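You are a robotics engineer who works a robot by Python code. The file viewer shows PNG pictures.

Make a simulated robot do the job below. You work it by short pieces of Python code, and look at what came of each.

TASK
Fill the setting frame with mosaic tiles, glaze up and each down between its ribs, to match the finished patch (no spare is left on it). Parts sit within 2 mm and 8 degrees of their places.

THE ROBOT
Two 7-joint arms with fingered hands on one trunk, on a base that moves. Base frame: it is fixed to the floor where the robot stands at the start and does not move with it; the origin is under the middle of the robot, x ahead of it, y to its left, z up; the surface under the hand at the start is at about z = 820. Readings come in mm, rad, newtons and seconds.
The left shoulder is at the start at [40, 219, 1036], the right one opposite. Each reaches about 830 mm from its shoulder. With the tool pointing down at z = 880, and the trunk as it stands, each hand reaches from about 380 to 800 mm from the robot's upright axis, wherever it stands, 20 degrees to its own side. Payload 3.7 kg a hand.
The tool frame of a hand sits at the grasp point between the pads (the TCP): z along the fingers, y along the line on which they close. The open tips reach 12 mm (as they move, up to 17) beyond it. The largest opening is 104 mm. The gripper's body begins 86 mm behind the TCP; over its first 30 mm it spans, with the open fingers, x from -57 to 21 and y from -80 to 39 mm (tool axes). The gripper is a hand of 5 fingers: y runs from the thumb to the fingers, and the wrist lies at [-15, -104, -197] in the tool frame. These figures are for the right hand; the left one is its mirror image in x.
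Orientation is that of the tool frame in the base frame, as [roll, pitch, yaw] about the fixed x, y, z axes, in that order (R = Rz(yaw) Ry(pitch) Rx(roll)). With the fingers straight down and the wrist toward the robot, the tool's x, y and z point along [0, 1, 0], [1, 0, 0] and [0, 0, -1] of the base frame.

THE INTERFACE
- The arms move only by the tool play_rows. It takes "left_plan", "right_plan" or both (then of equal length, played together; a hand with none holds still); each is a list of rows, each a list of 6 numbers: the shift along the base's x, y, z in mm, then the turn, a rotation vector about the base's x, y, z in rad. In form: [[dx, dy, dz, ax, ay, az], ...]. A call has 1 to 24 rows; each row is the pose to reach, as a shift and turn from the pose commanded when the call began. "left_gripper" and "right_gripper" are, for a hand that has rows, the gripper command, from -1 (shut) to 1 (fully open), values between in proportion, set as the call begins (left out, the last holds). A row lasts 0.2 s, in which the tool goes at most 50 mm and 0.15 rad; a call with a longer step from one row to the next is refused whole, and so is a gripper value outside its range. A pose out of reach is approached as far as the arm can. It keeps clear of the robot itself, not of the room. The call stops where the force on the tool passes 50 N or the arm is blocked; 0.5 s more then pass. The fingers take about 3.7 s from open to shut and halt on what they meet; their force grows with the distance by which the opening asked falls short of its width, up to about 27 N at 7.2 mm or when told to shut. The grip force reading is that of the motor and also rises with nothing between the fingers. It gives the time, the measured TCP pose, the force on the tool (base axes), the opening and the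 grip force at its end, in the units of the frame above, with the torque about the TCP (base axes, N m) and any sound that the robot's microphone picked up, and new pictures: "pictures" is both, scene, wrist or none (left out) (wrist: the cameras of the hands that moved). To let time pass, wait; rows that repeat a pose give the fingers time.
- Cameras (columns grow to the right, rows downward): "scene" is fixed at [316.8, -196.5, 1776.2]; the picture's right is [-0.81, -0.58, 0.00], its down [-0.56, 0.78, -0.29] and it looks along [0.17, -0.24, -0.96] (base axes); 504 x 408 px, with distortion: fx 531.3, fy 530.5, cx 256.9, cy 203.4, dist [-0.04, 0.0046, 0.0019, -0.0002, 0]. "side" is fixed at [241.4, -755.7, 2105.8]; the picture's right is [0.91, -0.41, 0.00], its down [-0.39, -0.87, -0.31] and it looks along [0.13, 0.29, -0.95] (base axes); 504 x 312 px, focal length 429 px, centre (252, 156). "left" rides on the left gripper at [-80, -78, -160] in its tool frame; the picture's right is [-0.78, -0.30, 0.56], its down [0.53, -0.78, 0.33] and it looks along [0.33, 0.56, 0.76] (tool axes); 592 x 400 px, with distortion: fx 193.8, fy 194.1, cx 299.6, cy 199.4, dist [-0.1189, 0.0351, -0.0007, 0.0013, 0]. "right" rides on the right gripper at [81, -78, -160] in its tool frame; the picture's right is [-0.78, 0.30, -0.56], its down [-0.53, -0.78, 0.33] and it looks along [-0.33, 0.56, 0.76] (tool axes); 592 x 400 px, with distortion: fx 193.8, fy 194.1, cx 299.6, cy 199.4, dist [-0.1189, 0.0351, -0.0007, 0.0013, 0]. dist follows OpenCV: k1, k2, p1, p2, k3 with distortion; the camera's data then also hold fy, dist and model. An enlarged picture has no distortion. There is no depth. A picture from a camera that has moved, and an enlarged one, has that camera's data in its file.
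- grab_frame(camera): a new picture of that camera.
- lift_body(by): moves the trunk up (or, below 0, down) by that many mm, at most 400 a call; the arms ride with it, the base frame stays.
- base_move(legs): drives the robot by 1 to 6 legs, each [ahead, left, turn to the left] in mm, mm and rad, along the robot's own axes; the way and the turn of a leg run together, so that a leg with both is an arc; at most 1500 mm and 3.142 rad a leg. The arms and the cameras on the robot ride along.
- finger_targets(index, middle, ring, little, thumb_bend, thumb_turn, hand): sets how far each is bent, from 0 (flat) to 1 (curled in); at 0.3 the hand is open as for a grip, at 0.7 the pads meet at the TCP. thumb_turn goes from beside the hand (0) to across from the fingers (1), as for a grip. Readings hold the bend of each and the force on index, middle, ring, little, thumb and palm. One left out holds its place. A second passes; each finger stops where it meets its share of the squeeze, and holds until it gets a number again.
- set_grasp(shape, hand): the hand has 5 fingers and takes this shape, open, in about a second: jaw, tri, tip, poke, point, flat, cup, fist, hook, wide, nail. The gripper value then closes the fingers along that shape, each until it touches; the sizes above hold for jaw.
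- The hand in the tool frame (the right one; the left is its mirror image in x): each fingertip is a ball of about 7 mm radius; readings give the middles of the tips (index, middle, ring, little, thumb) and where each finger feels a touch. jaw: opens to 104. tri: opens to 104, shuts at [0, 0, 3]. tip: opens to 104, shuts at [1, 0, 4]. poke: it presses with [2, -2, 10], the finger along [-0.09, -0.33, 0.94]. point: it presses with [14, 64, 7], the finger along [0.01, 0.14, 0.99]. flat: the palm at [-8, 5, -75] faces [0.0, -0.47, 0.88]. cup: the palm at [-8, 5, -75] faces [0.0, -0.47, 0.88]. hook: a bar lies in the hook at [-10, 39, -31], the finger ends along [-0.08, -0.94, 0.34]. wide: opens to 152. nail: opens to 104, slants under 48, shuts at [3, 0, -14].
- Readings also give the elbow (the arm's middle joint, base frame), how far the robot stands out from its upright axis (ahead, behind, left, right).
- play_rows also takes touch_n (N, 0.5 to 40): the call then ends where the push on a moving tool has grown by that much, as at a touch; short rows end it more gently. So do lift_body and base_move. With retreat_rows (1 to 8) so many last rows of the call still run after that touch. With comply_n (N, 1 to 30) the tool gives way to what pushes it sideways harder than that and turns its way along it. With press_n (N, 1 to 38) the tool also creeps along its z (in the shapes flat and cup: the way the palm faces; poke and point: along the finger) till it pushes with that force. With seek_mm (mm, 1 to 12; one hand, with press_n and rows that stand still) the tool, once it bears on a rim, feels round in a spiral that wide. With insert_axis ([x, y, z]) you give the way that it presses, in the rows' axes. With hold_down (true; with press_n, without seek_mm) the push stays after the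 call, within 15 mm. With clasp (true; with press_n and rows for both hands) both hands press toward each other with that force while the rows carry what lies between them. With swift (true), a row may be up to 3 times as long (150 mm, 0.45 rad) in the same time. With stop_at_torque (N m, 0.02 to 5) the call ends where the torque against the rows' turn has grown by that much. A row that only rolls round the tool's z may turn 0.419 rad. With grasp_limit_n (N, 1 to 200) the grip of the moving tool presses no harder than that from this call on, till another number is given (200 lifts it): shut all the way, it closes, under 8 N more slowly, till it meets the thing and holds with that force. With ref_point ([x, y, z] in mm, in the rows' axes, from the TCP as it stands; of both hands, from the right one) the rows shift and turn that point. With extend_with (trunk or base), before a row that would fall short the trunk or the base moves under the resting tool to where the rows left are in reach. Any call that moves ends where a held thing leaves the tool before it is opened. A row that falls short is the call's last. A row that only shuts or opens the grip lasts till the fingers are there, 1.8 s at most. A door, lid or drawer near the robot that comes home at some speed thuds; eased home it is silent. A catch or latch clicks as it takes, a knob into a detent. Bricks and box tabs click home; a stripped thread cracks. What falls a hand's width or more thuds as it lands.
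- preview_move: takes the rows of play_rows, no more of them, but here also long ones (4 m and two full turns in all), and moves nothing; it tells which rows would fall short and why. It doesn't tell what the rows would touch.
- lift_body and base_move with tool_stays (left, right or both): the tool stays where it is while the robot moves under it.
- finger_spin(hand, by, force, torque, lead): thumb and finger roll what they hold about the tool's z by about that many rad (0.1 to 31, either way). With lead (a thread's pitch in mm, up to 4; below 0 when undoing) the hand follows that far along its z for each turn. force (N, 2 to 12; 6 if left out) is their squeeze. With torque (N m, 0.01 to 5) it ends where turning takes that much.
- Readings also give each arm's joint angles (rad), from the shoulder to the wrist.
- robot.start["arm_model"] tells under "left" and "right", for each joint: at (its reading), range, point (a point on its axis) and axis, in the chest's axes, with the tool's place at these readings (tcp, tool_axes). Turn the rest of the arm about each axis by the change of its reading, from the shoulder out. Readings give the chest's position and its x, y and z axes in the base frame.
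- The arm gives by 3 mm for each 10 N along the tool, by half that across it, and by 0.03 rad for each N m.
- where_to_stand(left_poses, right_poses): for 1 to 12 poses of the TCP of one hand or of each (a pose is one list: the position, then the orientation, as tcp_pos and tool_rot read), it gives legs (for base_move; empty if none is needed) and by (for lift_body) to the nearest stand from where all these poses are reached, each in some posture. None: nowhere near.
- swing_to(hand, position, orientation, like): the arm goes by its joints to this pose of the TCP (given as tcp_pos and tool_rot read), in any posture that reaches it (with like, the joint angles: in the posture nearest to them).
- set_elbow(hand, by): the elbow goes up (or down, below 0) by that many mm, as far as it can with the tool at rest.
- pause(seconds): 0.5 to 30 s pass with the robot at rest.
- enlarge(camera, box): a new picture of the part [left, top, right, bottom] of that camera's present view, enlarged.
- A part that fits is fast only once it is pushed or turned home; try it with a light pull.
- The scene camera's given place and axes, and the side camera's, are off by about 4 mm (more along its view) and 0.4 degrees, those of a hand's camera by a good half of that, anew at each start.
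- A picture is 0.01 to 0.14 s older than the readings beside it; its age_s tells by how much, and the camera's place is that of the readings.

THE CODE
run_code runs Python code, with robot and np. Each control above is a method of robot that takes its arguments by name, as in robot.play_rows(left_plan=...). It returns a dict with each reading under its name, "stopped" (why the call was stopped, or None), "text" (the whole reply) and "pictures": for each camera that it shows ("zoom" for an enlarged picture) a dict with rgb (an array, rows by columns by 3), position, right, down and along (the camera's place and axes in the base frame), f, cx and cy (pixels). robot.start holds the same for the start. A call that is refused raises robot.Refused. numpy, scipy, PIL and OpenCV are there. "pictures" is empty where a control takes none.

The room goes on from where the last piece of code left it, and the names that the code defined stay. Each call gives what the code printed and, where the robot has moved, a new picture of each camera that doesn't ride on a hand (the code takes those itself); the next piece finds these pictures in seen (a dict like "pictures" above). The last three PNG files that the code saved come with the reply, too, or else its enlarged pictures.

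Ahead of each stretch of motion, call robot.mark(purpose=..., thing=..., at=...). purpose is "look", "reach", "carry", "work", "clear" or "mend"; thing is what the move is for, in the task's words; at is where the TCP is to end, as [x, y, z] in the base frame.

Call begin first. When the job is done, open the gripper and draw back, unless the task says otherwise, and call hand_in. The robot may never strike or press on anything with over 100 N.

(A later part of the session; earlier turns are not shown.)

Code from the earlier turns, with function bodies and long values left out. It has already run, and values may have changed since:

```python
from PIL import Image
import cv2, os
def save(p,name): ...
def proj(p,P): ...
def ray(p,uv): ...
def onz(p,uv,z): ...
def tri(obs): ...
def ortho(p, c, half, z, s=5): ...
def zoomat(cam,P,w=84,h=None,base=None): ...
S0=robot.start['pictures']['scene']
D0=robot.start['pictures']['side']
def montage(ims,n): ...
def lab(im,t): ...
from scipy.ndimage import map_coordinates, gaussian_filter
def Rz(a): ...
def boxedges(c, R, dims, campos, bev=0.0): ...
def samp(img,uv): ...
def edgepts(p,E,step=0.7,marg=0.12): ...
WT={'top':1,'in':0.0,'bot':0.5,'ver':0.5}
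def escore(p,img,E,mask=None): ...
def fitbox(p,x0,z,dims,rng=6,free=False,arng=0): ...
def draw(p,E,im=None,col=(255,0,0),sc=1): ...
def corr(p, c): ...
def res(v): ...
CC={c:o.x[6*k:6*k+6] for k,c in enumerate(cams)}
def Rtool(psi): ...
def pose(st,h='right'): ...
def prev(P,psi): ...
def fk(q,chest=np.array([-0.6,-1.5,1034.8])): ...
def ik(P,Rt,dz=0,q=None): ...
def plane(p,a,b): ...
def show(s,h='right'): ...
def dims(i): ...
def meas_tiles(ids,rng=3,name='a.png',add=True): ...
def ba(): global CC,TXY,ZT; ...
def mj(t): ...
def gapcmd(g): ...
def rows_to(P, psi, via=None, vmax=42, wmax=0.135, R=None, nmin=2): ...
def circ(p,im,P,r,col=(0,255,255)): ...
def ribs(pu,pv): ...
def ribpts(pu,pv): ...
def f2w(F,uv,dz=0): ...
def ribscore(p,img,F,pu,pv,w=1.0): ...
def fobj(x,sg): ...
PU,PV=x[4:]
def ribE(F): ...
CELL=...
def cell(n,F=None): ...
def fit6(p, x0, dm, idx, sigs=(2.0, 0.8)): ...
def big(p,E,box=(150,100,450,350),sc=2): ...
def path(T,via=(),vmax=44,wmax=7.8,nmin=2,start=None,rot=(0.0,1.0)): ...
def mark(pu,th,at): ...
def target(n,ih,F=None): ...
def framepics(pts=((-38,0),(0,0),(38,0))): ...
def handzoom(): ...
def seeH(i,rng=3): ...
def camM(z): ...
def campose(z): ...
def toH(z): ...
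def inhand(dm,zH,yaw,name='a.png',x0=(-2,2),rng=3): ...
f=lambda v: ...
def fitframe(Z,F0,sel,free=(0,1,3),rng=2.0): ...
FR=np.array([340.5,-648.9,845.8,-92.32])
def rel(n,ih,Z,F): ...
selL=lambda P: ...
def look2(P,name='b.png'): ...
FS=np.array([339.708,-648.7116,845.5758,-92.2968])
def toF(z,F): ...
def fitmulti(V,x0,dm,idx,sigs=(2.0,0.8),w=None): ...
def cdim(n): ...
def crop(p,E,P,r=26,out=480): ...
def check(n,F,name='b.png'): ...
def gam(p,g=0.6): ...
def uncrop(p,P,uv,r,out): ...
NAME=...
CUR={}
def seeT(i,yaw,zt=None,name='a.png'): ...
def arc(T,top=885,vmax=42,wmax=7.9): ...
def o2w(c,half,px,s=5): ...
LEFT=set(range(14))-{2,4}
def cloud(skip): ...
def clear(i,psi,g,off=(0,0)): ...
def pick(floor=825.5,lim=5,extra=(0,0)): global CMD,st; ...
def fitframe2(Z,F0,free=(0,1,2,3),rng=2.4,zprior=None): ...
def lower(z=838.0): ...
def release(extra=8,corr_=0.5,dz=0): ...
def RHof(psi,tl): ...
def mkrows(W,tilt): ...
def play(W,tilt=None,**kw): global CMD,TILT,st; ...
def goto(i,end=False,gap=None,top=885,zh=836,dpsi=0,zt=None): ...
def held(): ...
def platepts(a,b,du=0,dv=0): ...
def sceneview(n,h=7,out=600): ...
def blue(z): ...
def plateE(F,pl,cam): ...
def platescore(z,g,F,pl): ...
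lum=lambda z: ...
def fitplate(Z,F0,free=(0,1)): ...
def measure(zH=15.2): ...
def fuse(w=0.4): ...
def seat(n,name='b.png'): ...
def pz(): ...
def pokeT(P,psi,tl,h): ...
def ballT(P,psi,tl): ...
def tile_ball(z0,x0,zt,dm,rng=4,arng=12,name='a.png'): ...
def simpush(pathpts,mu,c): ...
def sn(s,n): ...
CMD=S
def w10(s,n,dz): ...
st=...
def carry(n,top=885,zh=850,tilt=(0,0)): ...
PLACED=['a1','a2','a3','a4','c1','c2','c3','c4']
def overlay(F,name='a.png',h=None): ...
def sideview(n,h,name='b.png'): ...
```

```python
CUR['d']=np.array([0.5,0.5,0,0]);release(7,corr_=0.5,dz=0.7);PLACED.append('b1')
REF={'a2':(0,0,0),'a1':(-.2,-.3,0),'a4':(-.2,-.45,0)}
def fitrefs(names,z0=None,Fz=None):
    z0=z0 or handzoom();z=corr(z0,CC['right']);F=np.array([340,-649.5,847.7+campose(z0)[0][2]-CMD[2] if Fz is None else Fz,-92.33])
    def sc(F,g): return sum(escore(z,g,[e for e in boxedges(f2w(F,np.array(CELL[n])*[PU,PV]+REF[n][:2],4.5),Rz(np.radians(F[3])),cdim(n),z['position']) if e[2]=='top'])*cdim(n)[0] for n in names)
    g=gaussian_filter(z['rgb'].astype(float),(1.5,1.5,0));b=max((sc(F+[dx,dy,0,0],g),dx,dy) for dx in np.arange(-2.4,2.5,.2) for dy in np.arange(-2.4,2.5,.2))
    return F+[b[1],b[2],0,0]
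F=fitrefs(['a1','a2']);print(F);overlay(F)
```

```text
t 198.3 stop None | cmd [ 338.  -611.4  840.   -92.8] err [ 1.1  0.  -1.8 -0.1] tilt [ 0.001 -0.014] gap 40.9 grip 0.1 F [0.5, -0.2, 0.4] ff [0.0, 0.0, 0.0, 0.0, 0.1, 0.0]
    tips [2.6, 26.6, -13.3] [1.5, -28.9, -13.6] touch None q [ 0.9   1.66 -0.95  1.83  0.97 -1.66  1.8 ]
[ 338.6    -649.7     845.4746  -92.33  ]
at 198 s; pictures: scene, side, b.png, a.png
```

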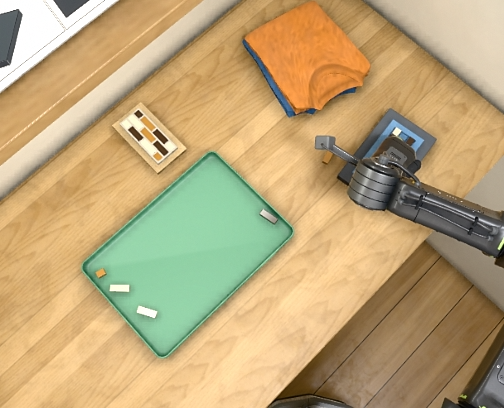

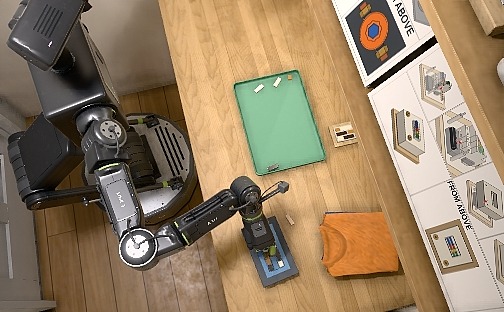

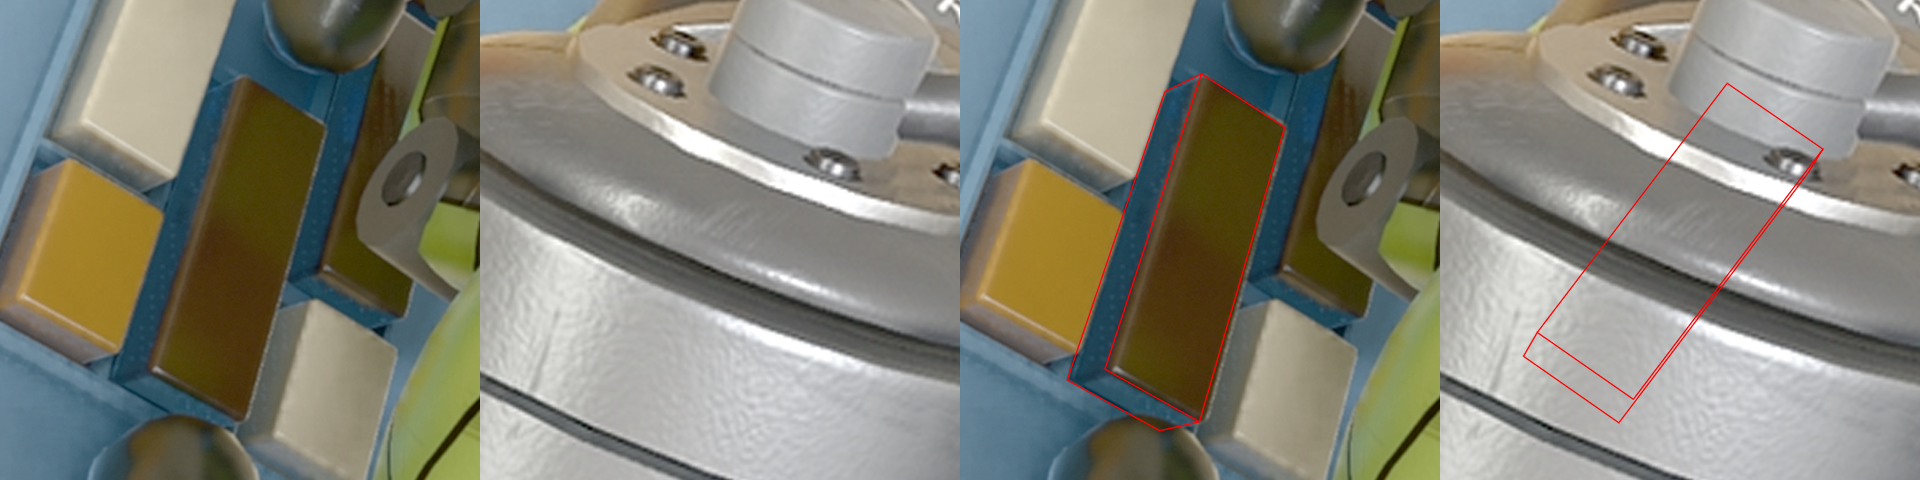

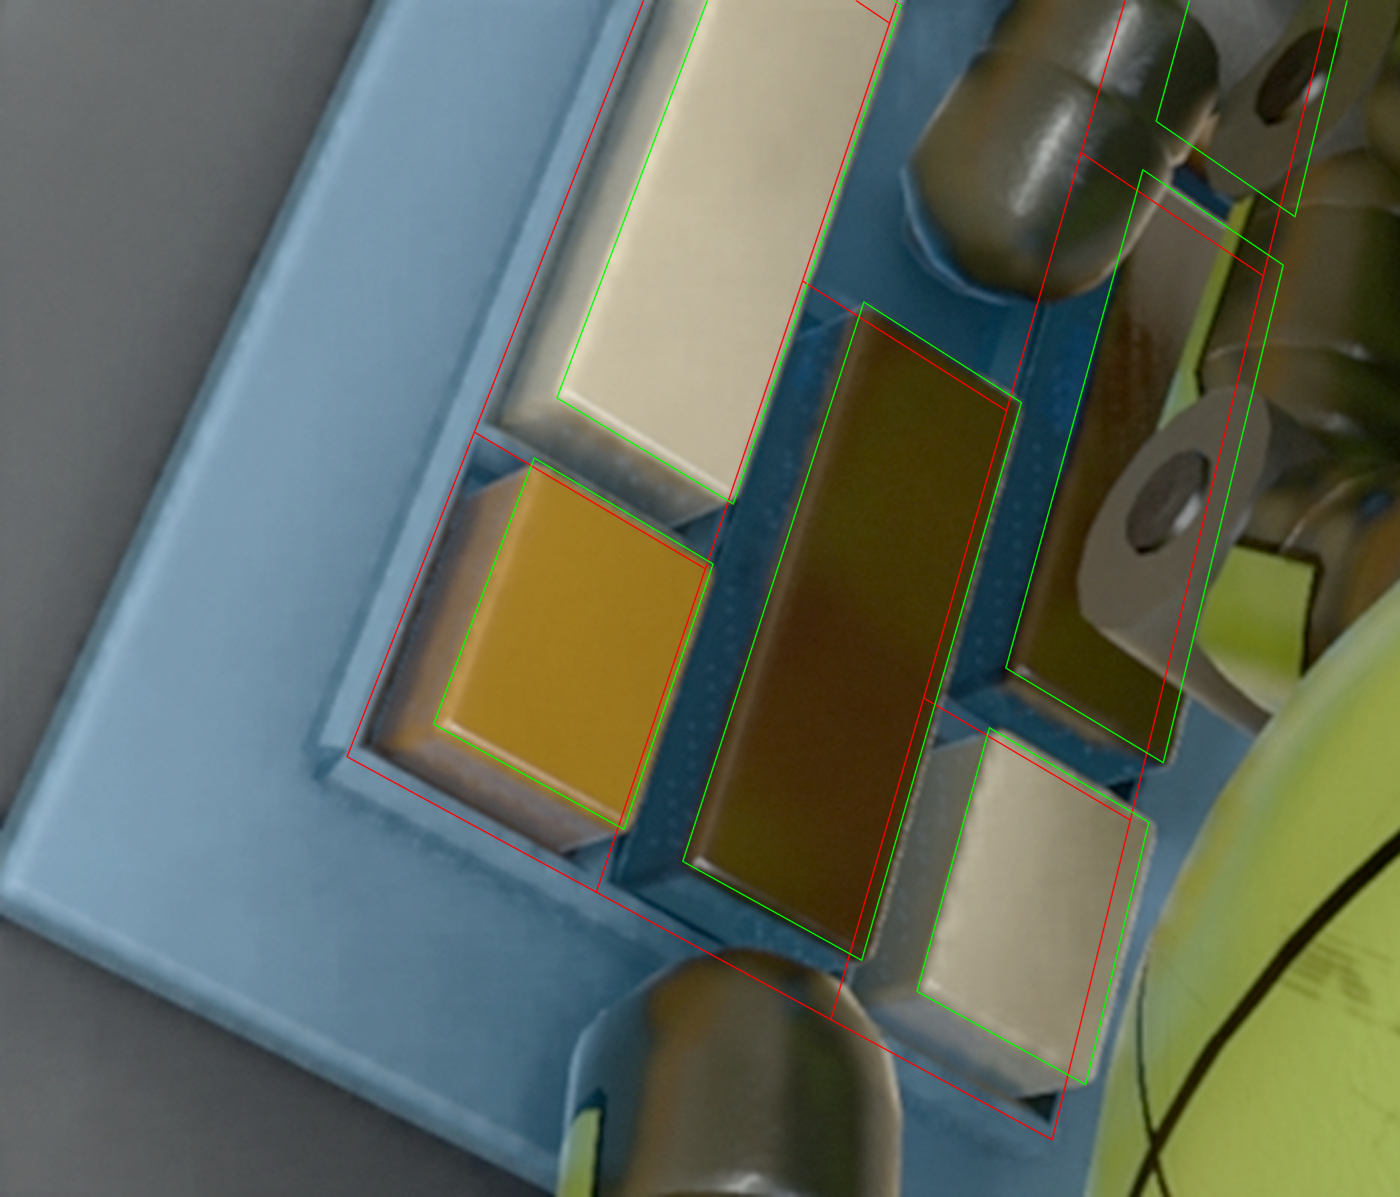

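```python
PIN=np.array([-0.6,1.5,0])
goto(13,end=True,top=892,gap=42.5,dpsi=-3.5)
za=zoomat('scene',FR[:3],w=90,base=S0);Image.fromarray(ortho(corr(za,CC['scene']),FS,(40,72),850,10)).save('b.png')
```

```text
t 202.7 stop None | cmd [ 530.9 -156.1  836.    15.2] err [ 1.9  0.8 -1.2  0.2] tilt [-0.009  0.003] gap 41.9 grip 0.1 F [-0.9, 0.3, 0.5] ff [0.1, 0.1, 0.0, 0.1, 0.1, 0.0]
    tips [1.7, 27.2, -13.8] [1.5, -28.9, -13.6] touch None q [ 1.17  0.76 -1.05  1.87  0.93 -1.38  0.71]
tile in hand frame [-0.89  3.36  3.07] 5.5
at 203 s; pictures: scene, side, a.png, b.png
```

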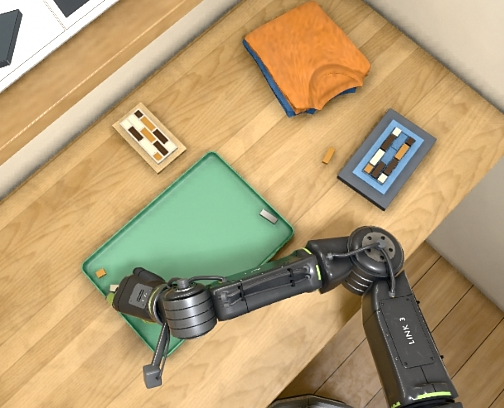

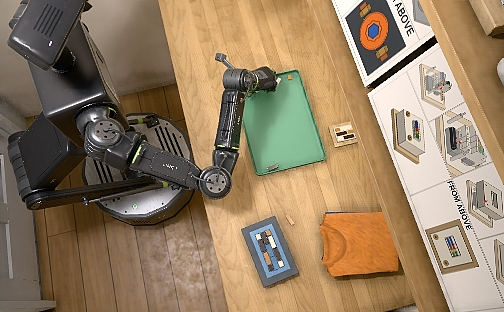

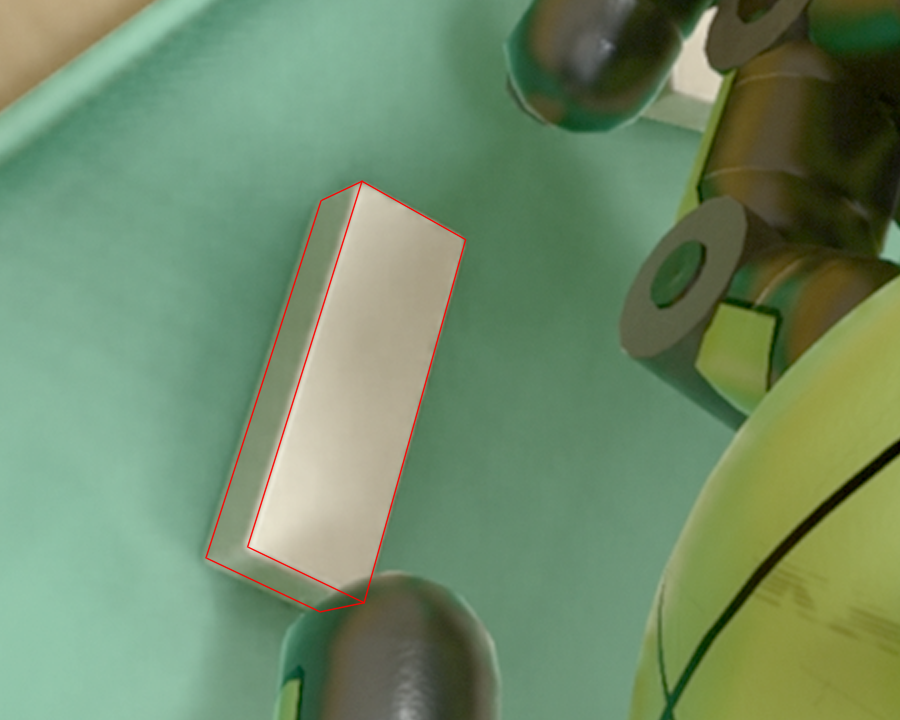

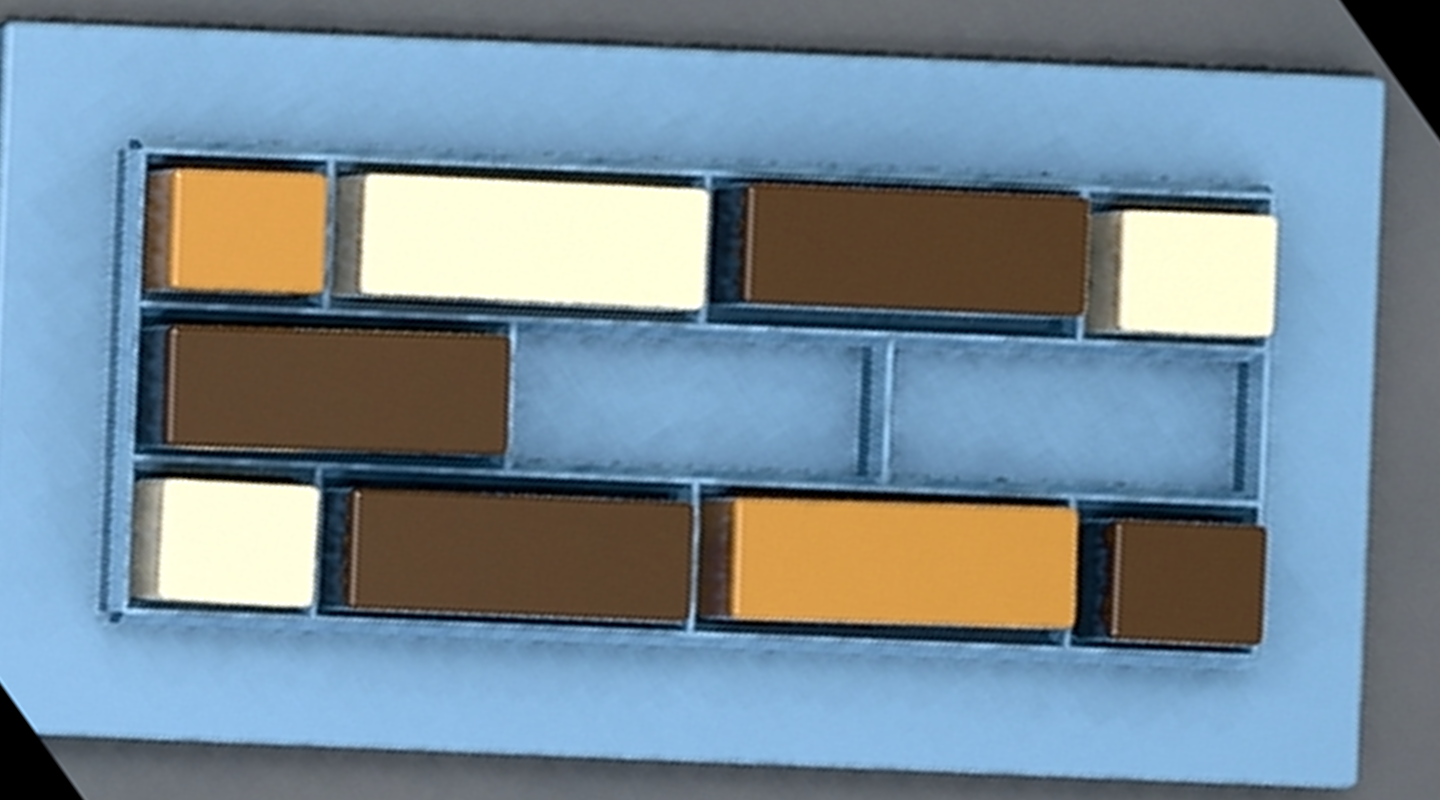

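```python
zs_=toF(corr(za,CC['scene']),FS)
for n in PLACED:
    c=np.r_[np.array(CELL[n])*[PU,PV],4.5];WT.update({'in':.7,'bot':0,'ver':0})
    x,s,E=fitmulti([zs_],[*c,0,0,0],cdim(n),(0,1,3),sigs=(1.2,.6));WT.update({'in':0,'bot':.5,'ver':.5})
    print(n,(x[:2]-c[:2]).round(2),round(x[3],1),round(s,1));REF[n]=(*(x[:2]-c[:2]),x[3])
if pick() and held():
    os.replace('a.png','b.png');carry('b3',top=886,zh=851,tilt=(0.5,0));os.replace('a.png','c.png')
    F=fitrefs(['a3','a4']);d=rel('b3',CUR['ih'],[handzoom()],F);overlay(F)
```

```text
a1 [-0.48 -0.33] 0.5 10.0
a2 [-0.2  -0.23] -0.4 13.2
a3 [-0.06  1.08] -0.1 6.4
a4 [-0.2  -0.77] -0.1 12.2
c1 [-0.19 -0.68] -1.9 12.6
c2 [0.34 1.13] -0.1 7.1
c3 [ 0.14 -0.03] 0.8 10.6
c4 [0.1  1.05] -0.2 8.3
b1 [-0.31 -0.32] 1.2 7.5
t 203.9 stop None | cmd [ 530.1 -154.4  817.8   15.2] err [ 0.5  1.7 -0.7  0.2] tilt [-0.006  0.005] gap 41.9 grip 0.2 F [1.4, -0.9, 2.6] ff [1.6, 0.0, 0.1, 0.1, 0.5, 0.0]
    tips [1.7, 27.2, -13.8] [1.5, -28.9, -13.6] touch [[4.8, 25.2, -6.3], None, None, None, [-2.3, -22.4, -5.7]] q [ 1.13  0.76 -1.06  1.87  0.9  -1.35  0.72]
press [530.7, -153.1, 816.6] [0.8, -0.1, 3.5] [3.3, 0.0, 0.0, 0.0, 0.0, 0.0] [[5.1, 25.4, -7.4], None, None, None, None]
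shut 206.5 [530.8, -154.2, 817.1] [-1.8, -0.2, 3.6] 30.7 [7.0, 0.0, 0.0, 0.0, 6.8, 0.1] [[1.0, 16.5, -10.8], None, None, None, [2.3, -18.6, -12.7]]
inhand [-0.03  1.03 15.2   2.31  0.    0.  ] 4.57 [ 0.15  0.82 15.2  -1.89  6.26  2.97] 4.63
t 211.2 stop None | cmd [ 337.4 -686.8  851.   -94.6] err [-0.5 -1.  -3.1  0.1] tilt [ 0.002 -0.008] gap 29.9 grip 5.2 F [0.4, 0.9, -0.8] ff [5.0, 0.0, 0.0, 0.1, 5.0, 0.1]
    tips [3.2, 21.2, -13.3] [1.4, -24.5, -15.1] touch [[1.5, 16.5, -12.1], None, None, None, [2.4, -18.3, -13.9]] q [ 0.89  1.66 -0.92  1.57  0.97 -1.55  1.6 ]
frame score 0.113 85 free z [ 338.75 -648.83  843.72  -92.22]
inhand [-0.45  1.45 15.2   4.41  0.    0.  ] 5.29 [-0.5  1.4 15.2  4.5 -0.1 -0. ] 5.29
F [ 338.87 -648.88  843.99  -92.25] to go [ -0.72  -0.6  -11.7 ] turn -2.0 camTCP-CMD [-0.8  0.2 -3.5]
F [ 339.13 -649.39  845.23  -92.29] to go [ -0.49  -1.11 -10.47] turn -2.0 camTCP-CMD [-0.8  0.2 -3.5]
scene: tile off (u right, v far) [ 0.22 -0.27] yaw 1.3 4.1
F [ 338.4  -649.7   844.19  -92.33] to go [ -1.24  -1.42 -11.5 ] turn -2.1 camTCP-CMD [-0.8  0.2 -3.5]
at 211 s; pictures: scene, side, b.png, c.png, a.png
```

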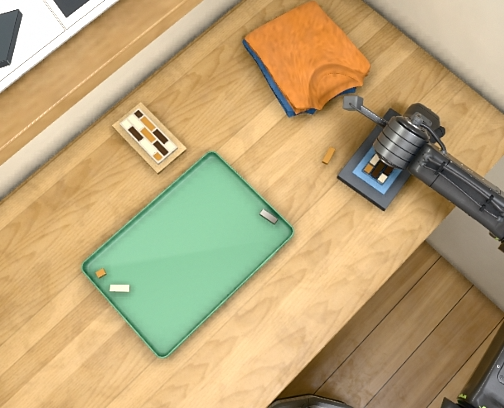

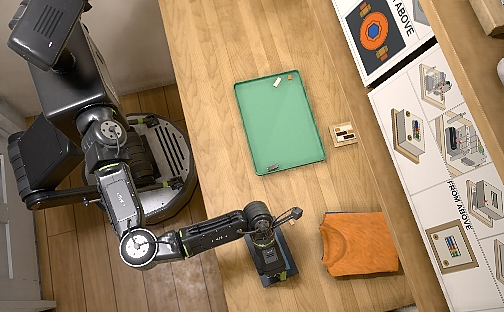

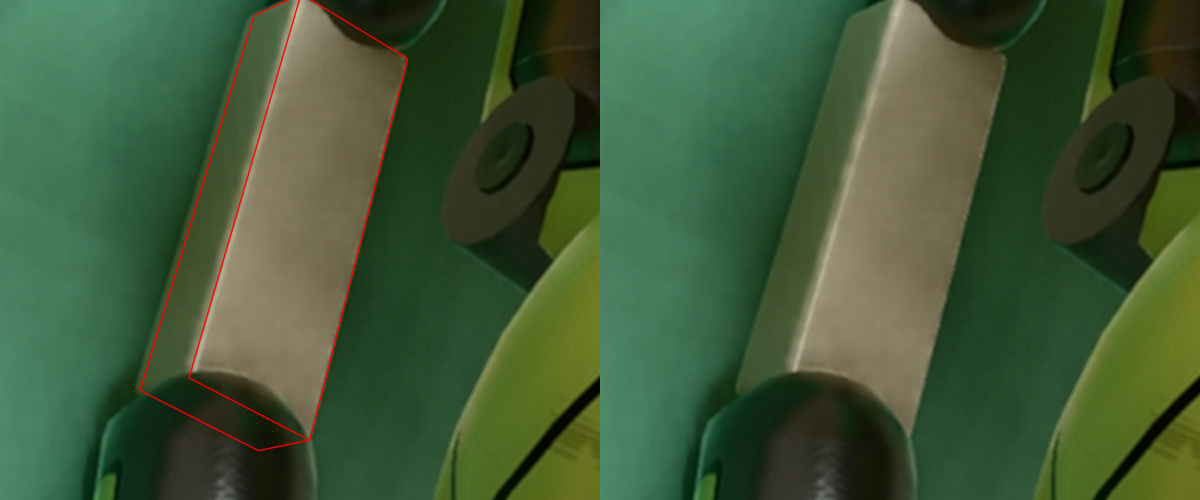

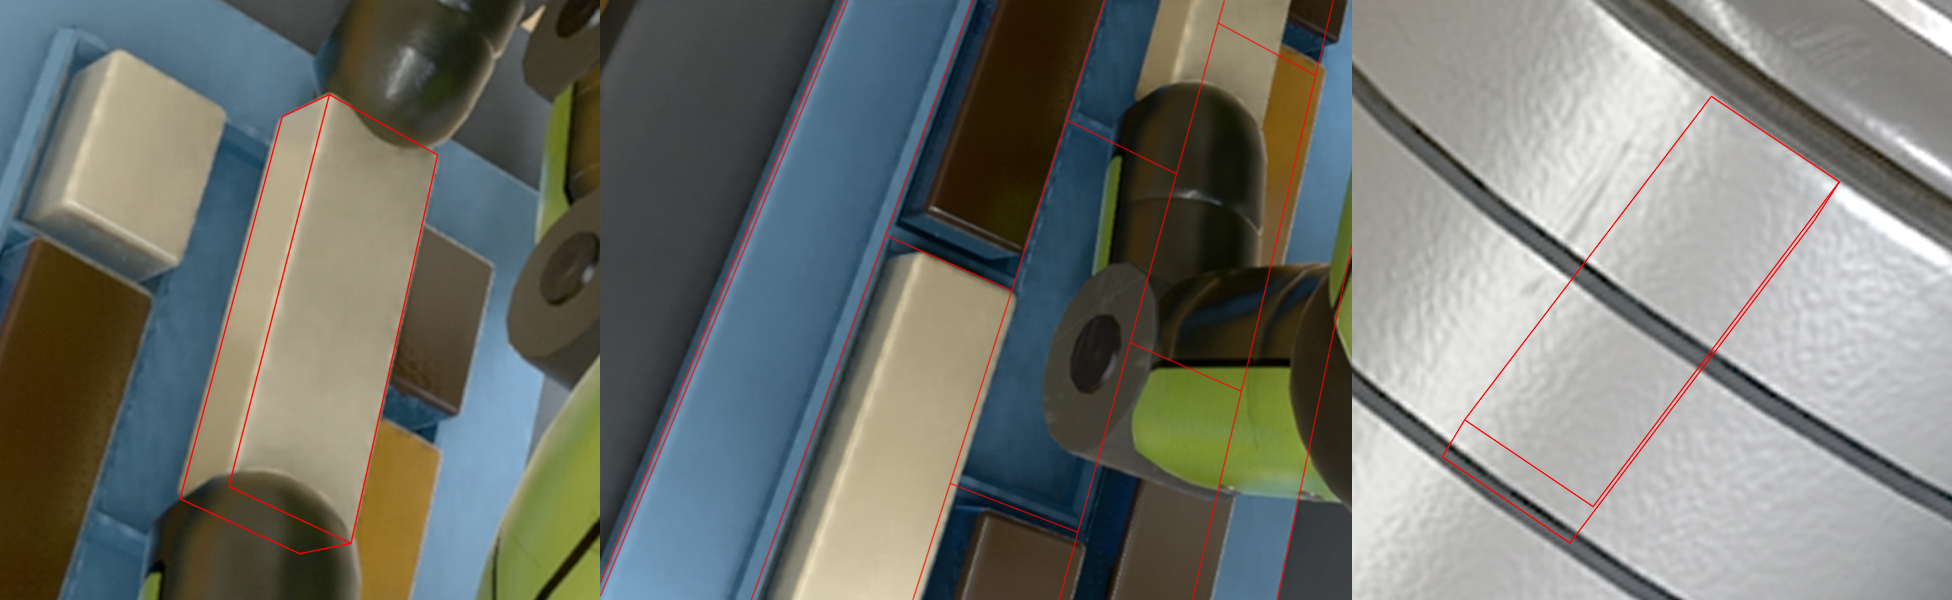

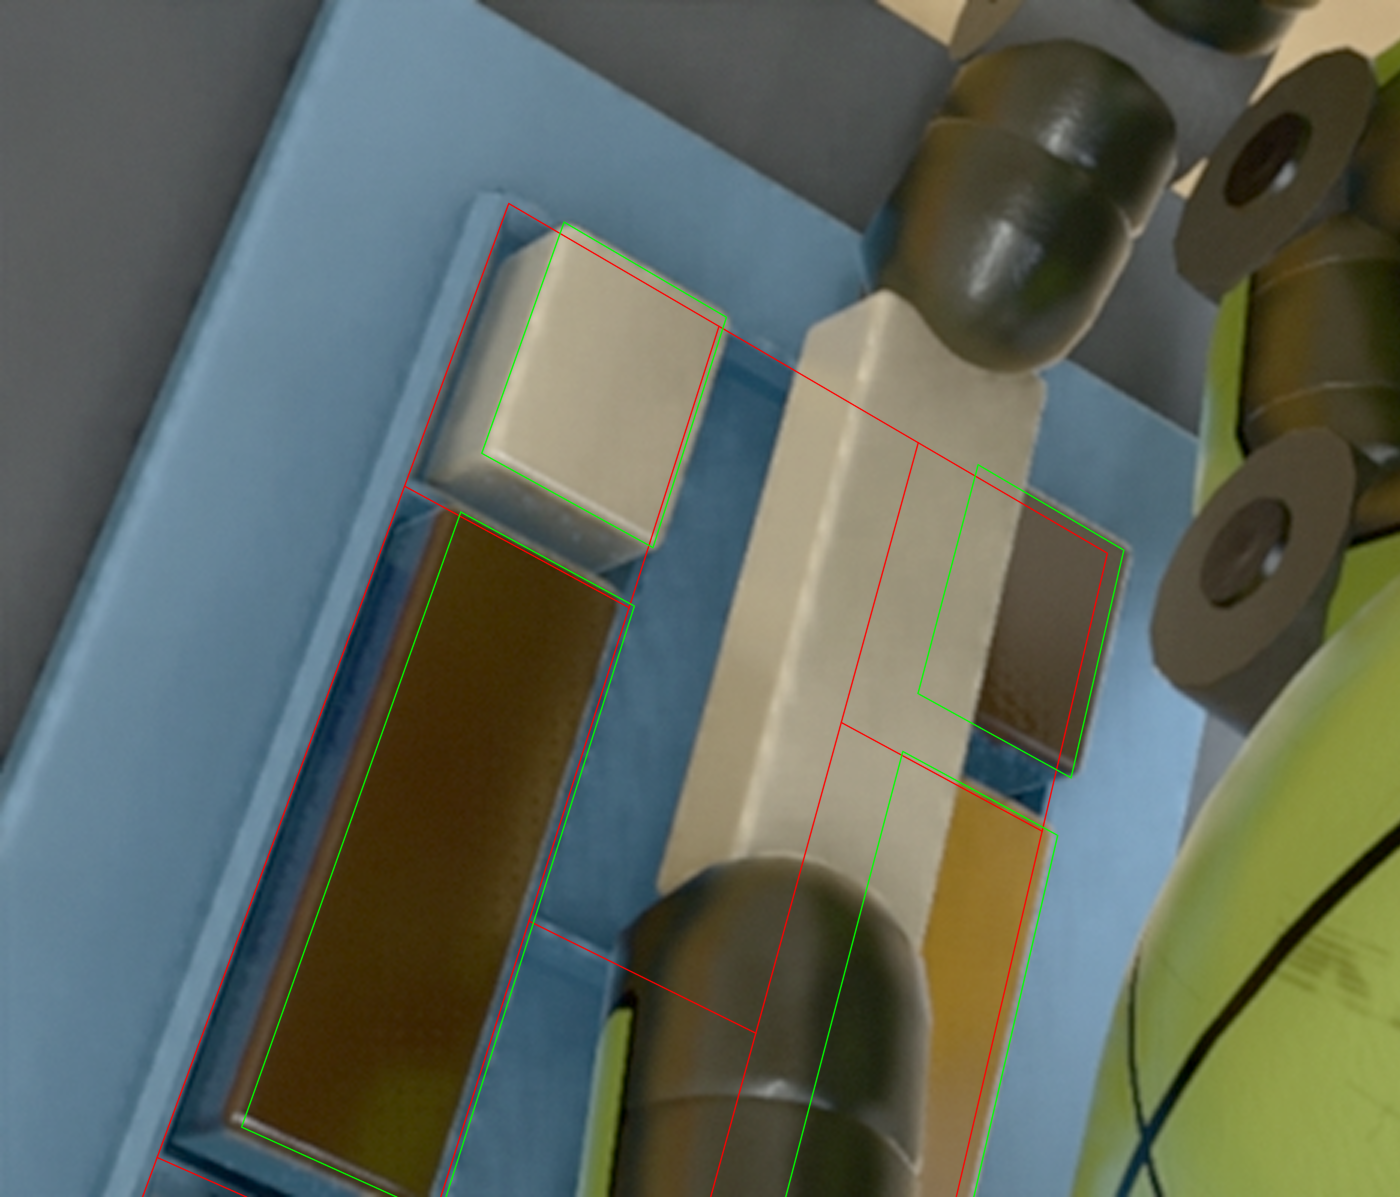

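```python
REF['a3']=(-.06,.65,0)
ihk=CUR['ih'].copy();CUR['d']=np.array([-0.75,-1.05,0,-2.05]);lower(839.9);os.replace('a.png','c.png')
F=fitrefs(['a3','a4']);d=rel('b3',CUR['ih'],[handzoom()],F);overlay(F)
```

```text
t 212.5 stop None | cmd [ 336.7 -687.8  839.9  -96.7] err [ 0.   0.8 -1.6  0. ] tilt [-0.    -0.003] gap 30.1 grip 4.9 F [0.2, 0.0, 1.0] ff [6.2, 0.0, 0.0, 0.0, 5.2, 0.0]
    tips [3.2, 21.2, -13.3] [1.4, -24.5, -15.1] touch [[2.0, 17.3, -9.7], None, None, None, [2.2, -17.9, -14.3]] q [ 0.88  1.64 -0.93  1.55  0.96 -1.55  1.63]
frame score 0.157 205 free z [ 339.48 -650.43  842.85  -92.25]
inhand [-0.39  1.36 15.2   4.15  0.    0.  ] 5.48 [-0.4  1.4 15.2  4.3 -0.2 -0.6] 5.48
F [ 340.86 -650.85  844.44  -92.21] to go [ 1.23 -0.18 -0.6 ] turn 0.2 camTCP-CMD [ 0.1 -1.  -3.1]
F [ 340.98 -651.03  844.7   -92.33] to go [ 1.27 -0.35 -0.35] turn 0.1 camTCP-CMD [ 0.1 -1.  -3.1]
scene: tile off (u right, v far) [1.48 0.64] yaw -2.9 4.0
F [ 340.   -651.1   844.64  -92.33] to go [ 0.29 -0.42 -0.4 ] turn 0.1 camTCP-CMD [ 0.1 -1.  -3.1]
at 213 s; pictures: scene, side, c.png, a.png
```

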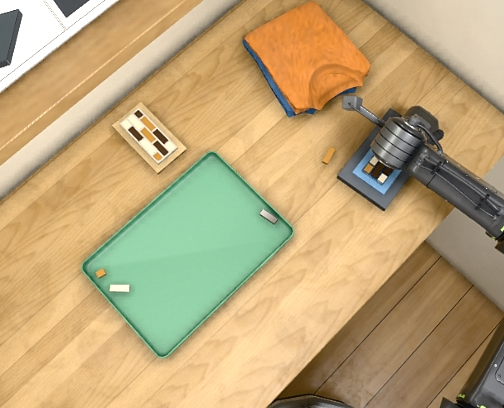

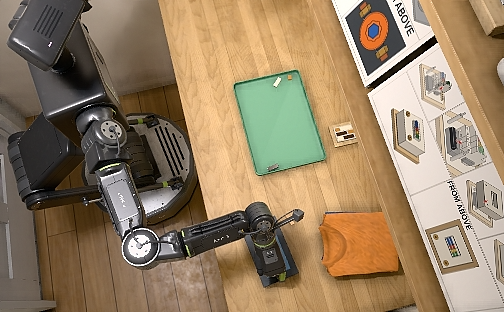

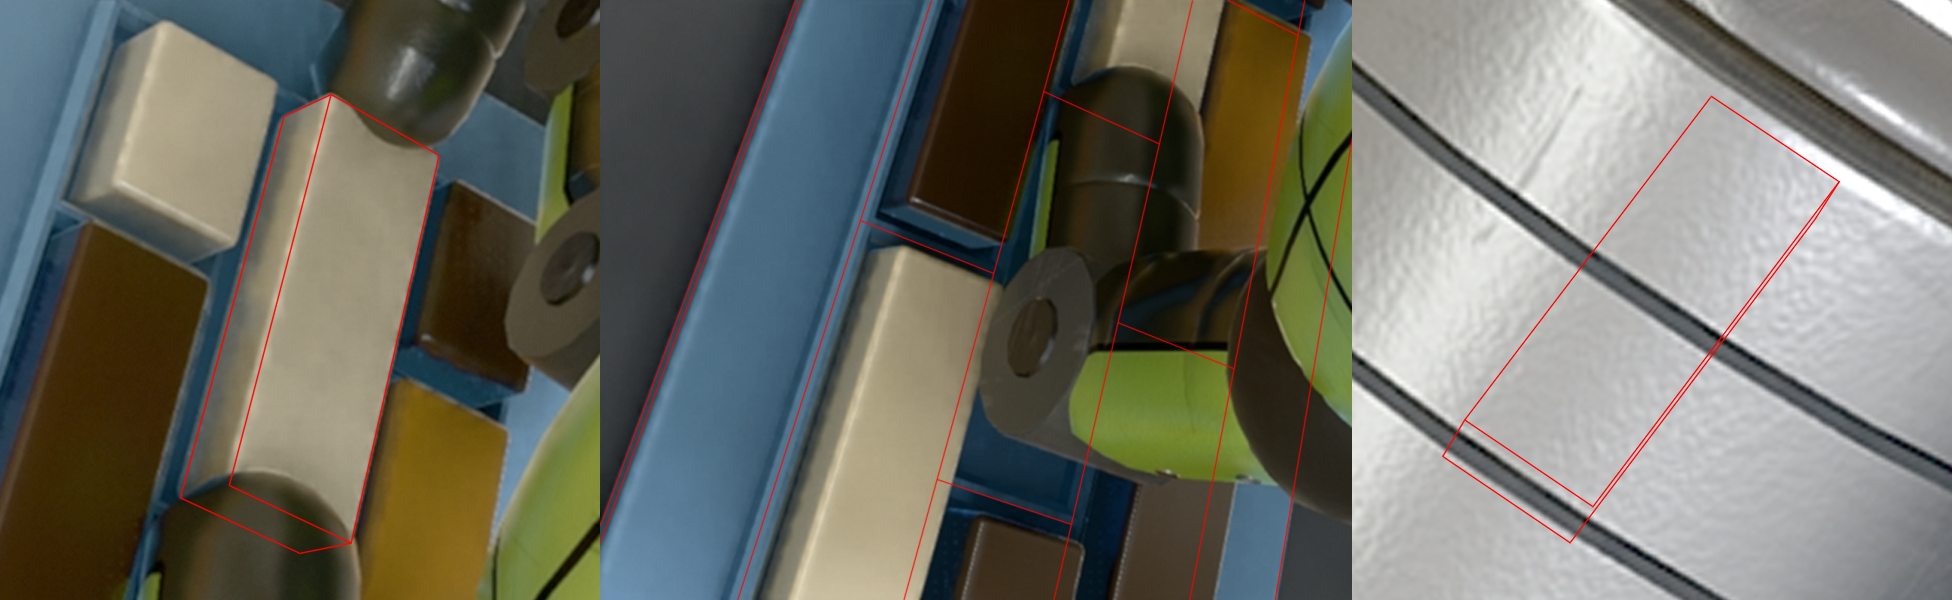

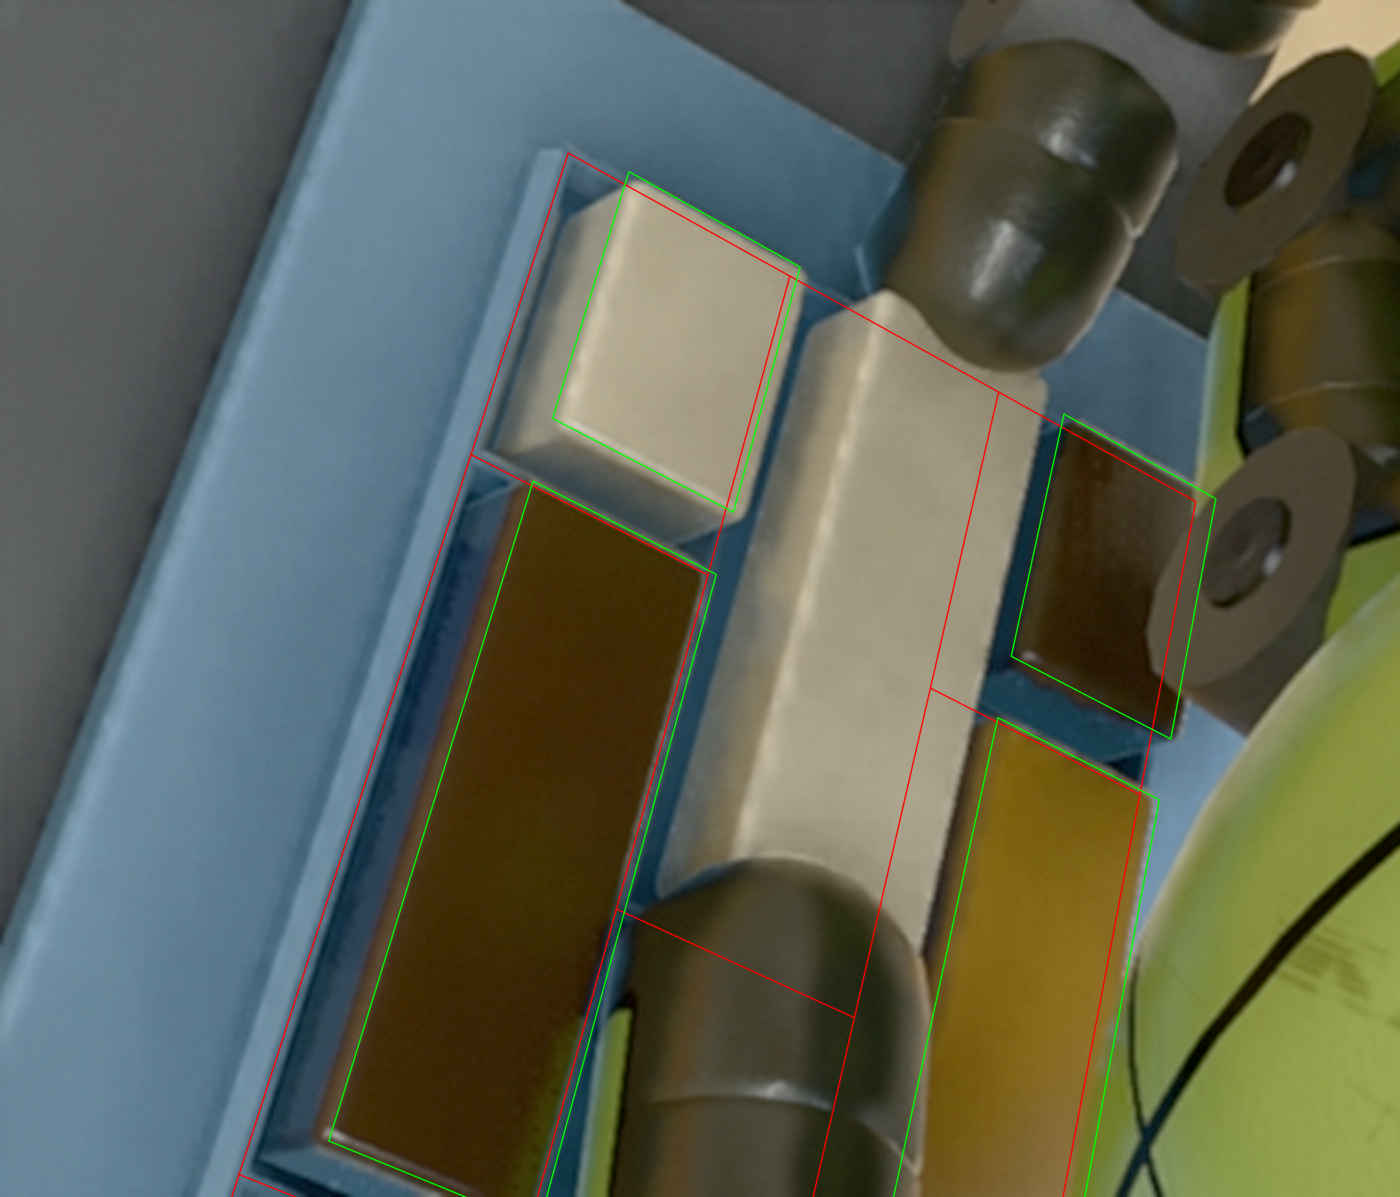

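```python
CUR['d']=np.array([0.6,-0.4,0,0]);release(6,corr_=0.5,dz=0.7);PLACED.append('b3');os.remove('b.png')
F=fitrefs(['a3','a4']);overlay(F)
```

```text
t 214.0 stop None | cmd [ 337.  -688.   840.6  -96.7] err [ 0.1  0.9 -2.   0. ] tilt [-0.    -0.003] gap 40.7 grip 0.1 F [0.4, -0.5, -0.3] ff [0.0, 0.1, 0.0, 0.0, 0.1, 0.0]
    tips [1.5, 26.3, -13.3] [0.7, -27.5, -15.5] touch None q [ 0.88  1.64 -0.93  1.55  0.96 -1.56  1.63]
at 214 s; pictures: scene, side, a.png
```

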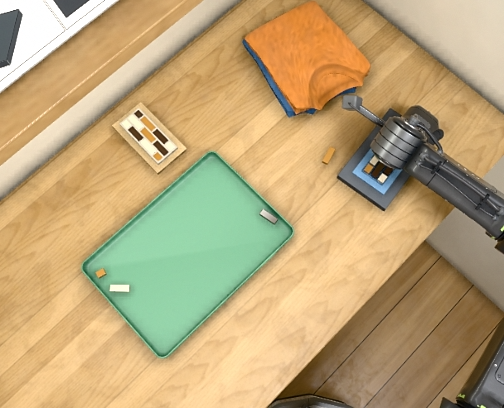

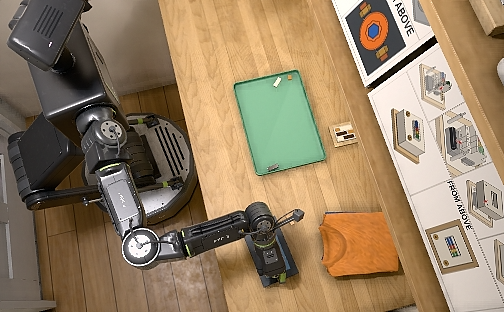

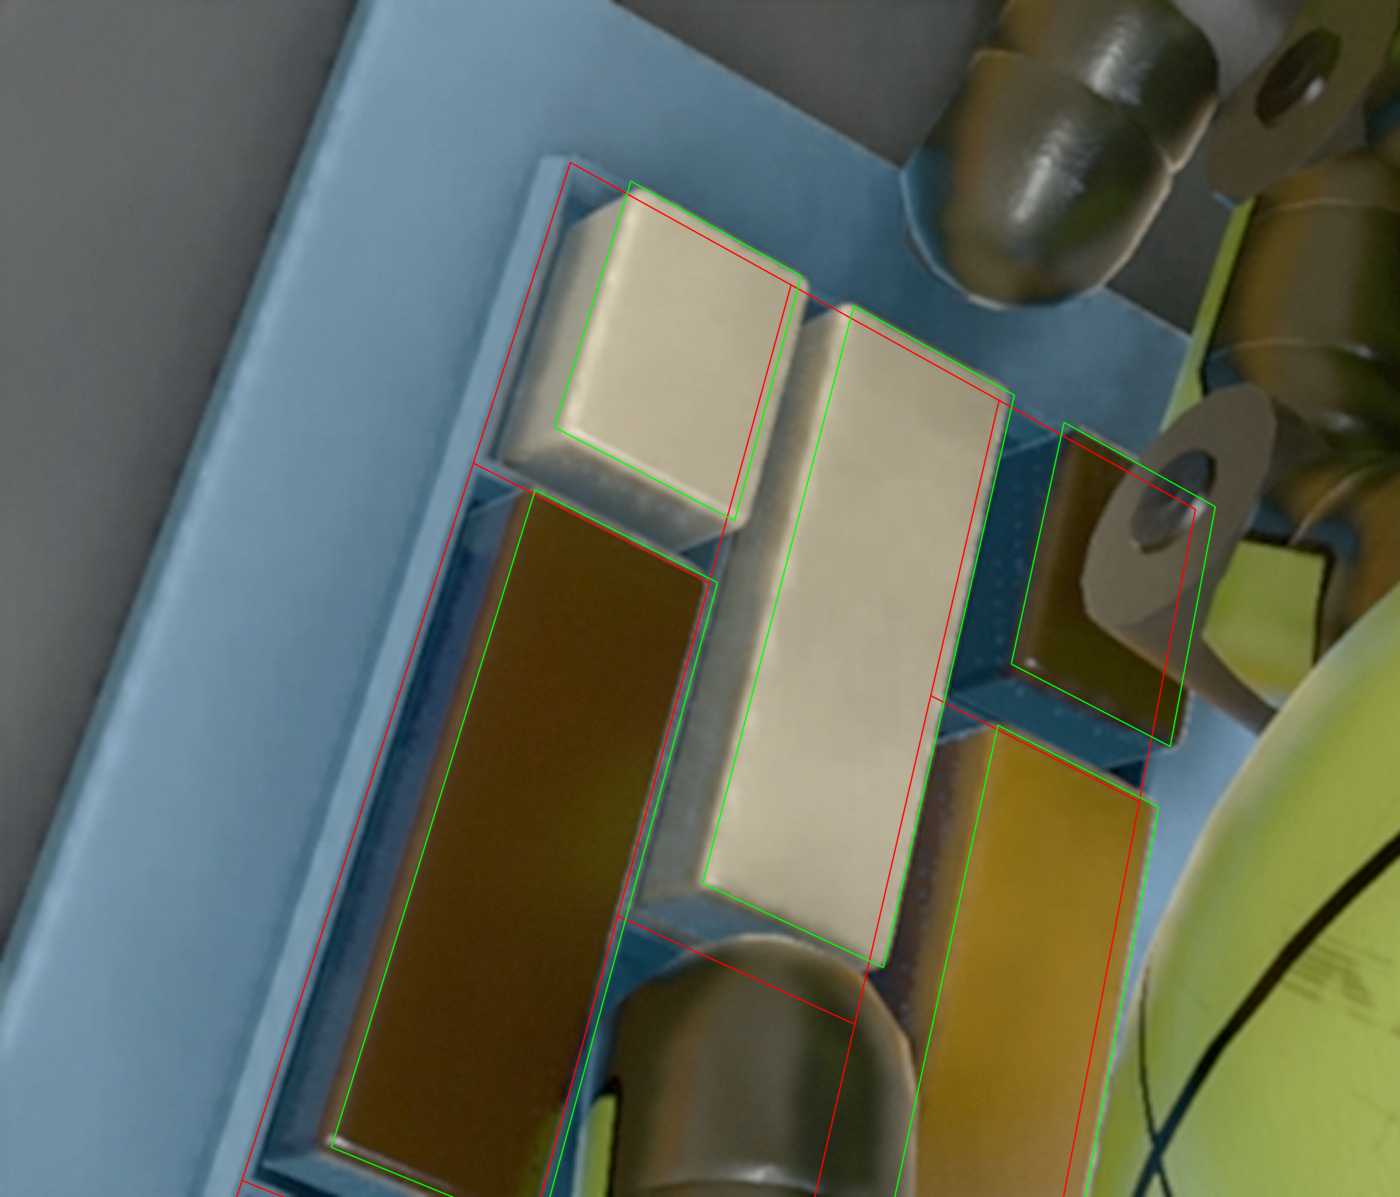

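```python
PIN=np.array([-0.6,1.8,0]);LEFT.add(2)
goto(2,end=True,top=880,gap=42.5,zh=831,zt=827.3)
```

```text
t 216.6 stop None | cmd [ 431.4 -590.4  831.   -81.7] err [-0.6  1.  -1.6 -0.2] tilt [-0.    0.01] gap 42.0 grip 0.0 F [0.6, -0.2, -0.1] ff [0.1, 0.1, 0.0, 0.0, 0.0, 0.1]
    tips [1.4, 28.8, -14.0] [1.2, -28.7, -15.0] touch None q [ 1.    1.38 -0.93  1.62  0.83 -1.67  1.57]
tile in hand frame [ 3.06  2.27 -0.84] 3.1
at 217 s; pictures: scene, side, a.png
```

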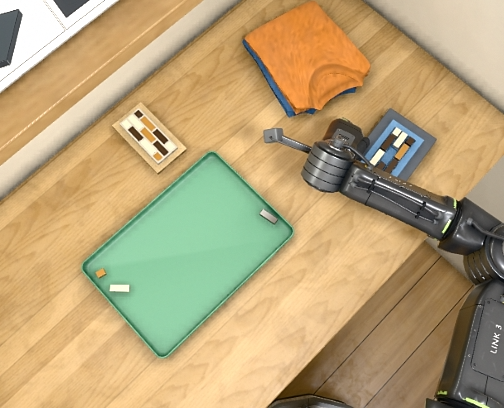

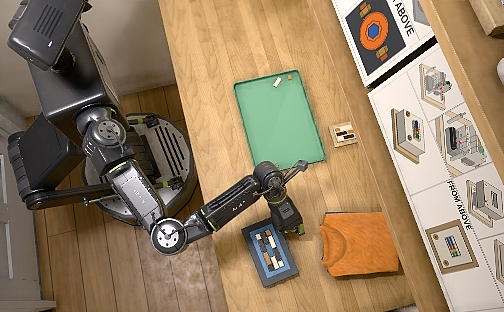

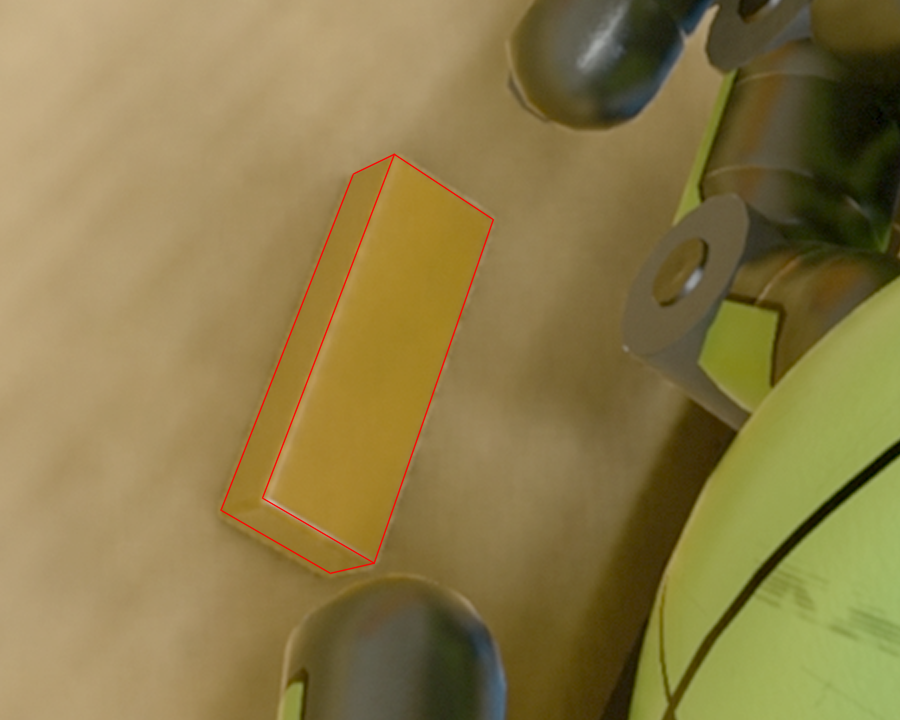

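```python
pick(floor=821.0,extra=(-0.3,0))
z=toH(handzoom());Image.fromarray(big(gam(z),[],(130,20,480,399))).save('a.png');print(st['right_fingertips'],st['right_grip_force'])
```

```text
t 217.8 stop None | cmd [ 432.4 -593.7  813.3  -81.7] err [-0.7 -0.3  0.5 -0.1] tilt [0.004 0.005] gap 43.0 grip 0.0 F [0.0, -1.5, 3.6] ff [3.7, 0.0, 0.1, 0.0, 0.6, 0.0]
    tips [1.4, 28.8, -14.0] [1.2, -28.7, -15.0] touch [[4.7, 24.0, -7.0], None, None, None, [-1.4, -22.9, -6.2]] q [ 0.97  1.38 -0.94  1.6   0.82 -1.62  1.59]
press [431.8, -594.1, 814.1] [1.1, -1.1, 4.6] [3.5, 0.0, 0.1, 0.0, 0.1, 0.0] [[5.5, 25.1, -5.9], None, None, None, None]
shut 220.2 [431.1, -594.0, 813.3] [0.8, -1.3, 2.7] 31.0 [7.3, 0.0, 0.1, 0.0, 4.7, 0.0] [[2.7, 16.7, -10.9], None, None, None, [0.8, -18.2, -14.0]]
inhand [ 0.37  2.68 15.2   0.54  0.    0.  ] 2.91 [-0.23  2.35 15.2  -0.73  2.13  5.01] 2.87
[[1.7, 22.3, -13.8], [-7.8, -3.2, -53.8], [-24.3, -6.7, -60.9], [-36.4, -6.9, -67.5], [2.6, -23.8, -15.2]] 4.7
at 220 s; pictures: scene, side, a.png
```

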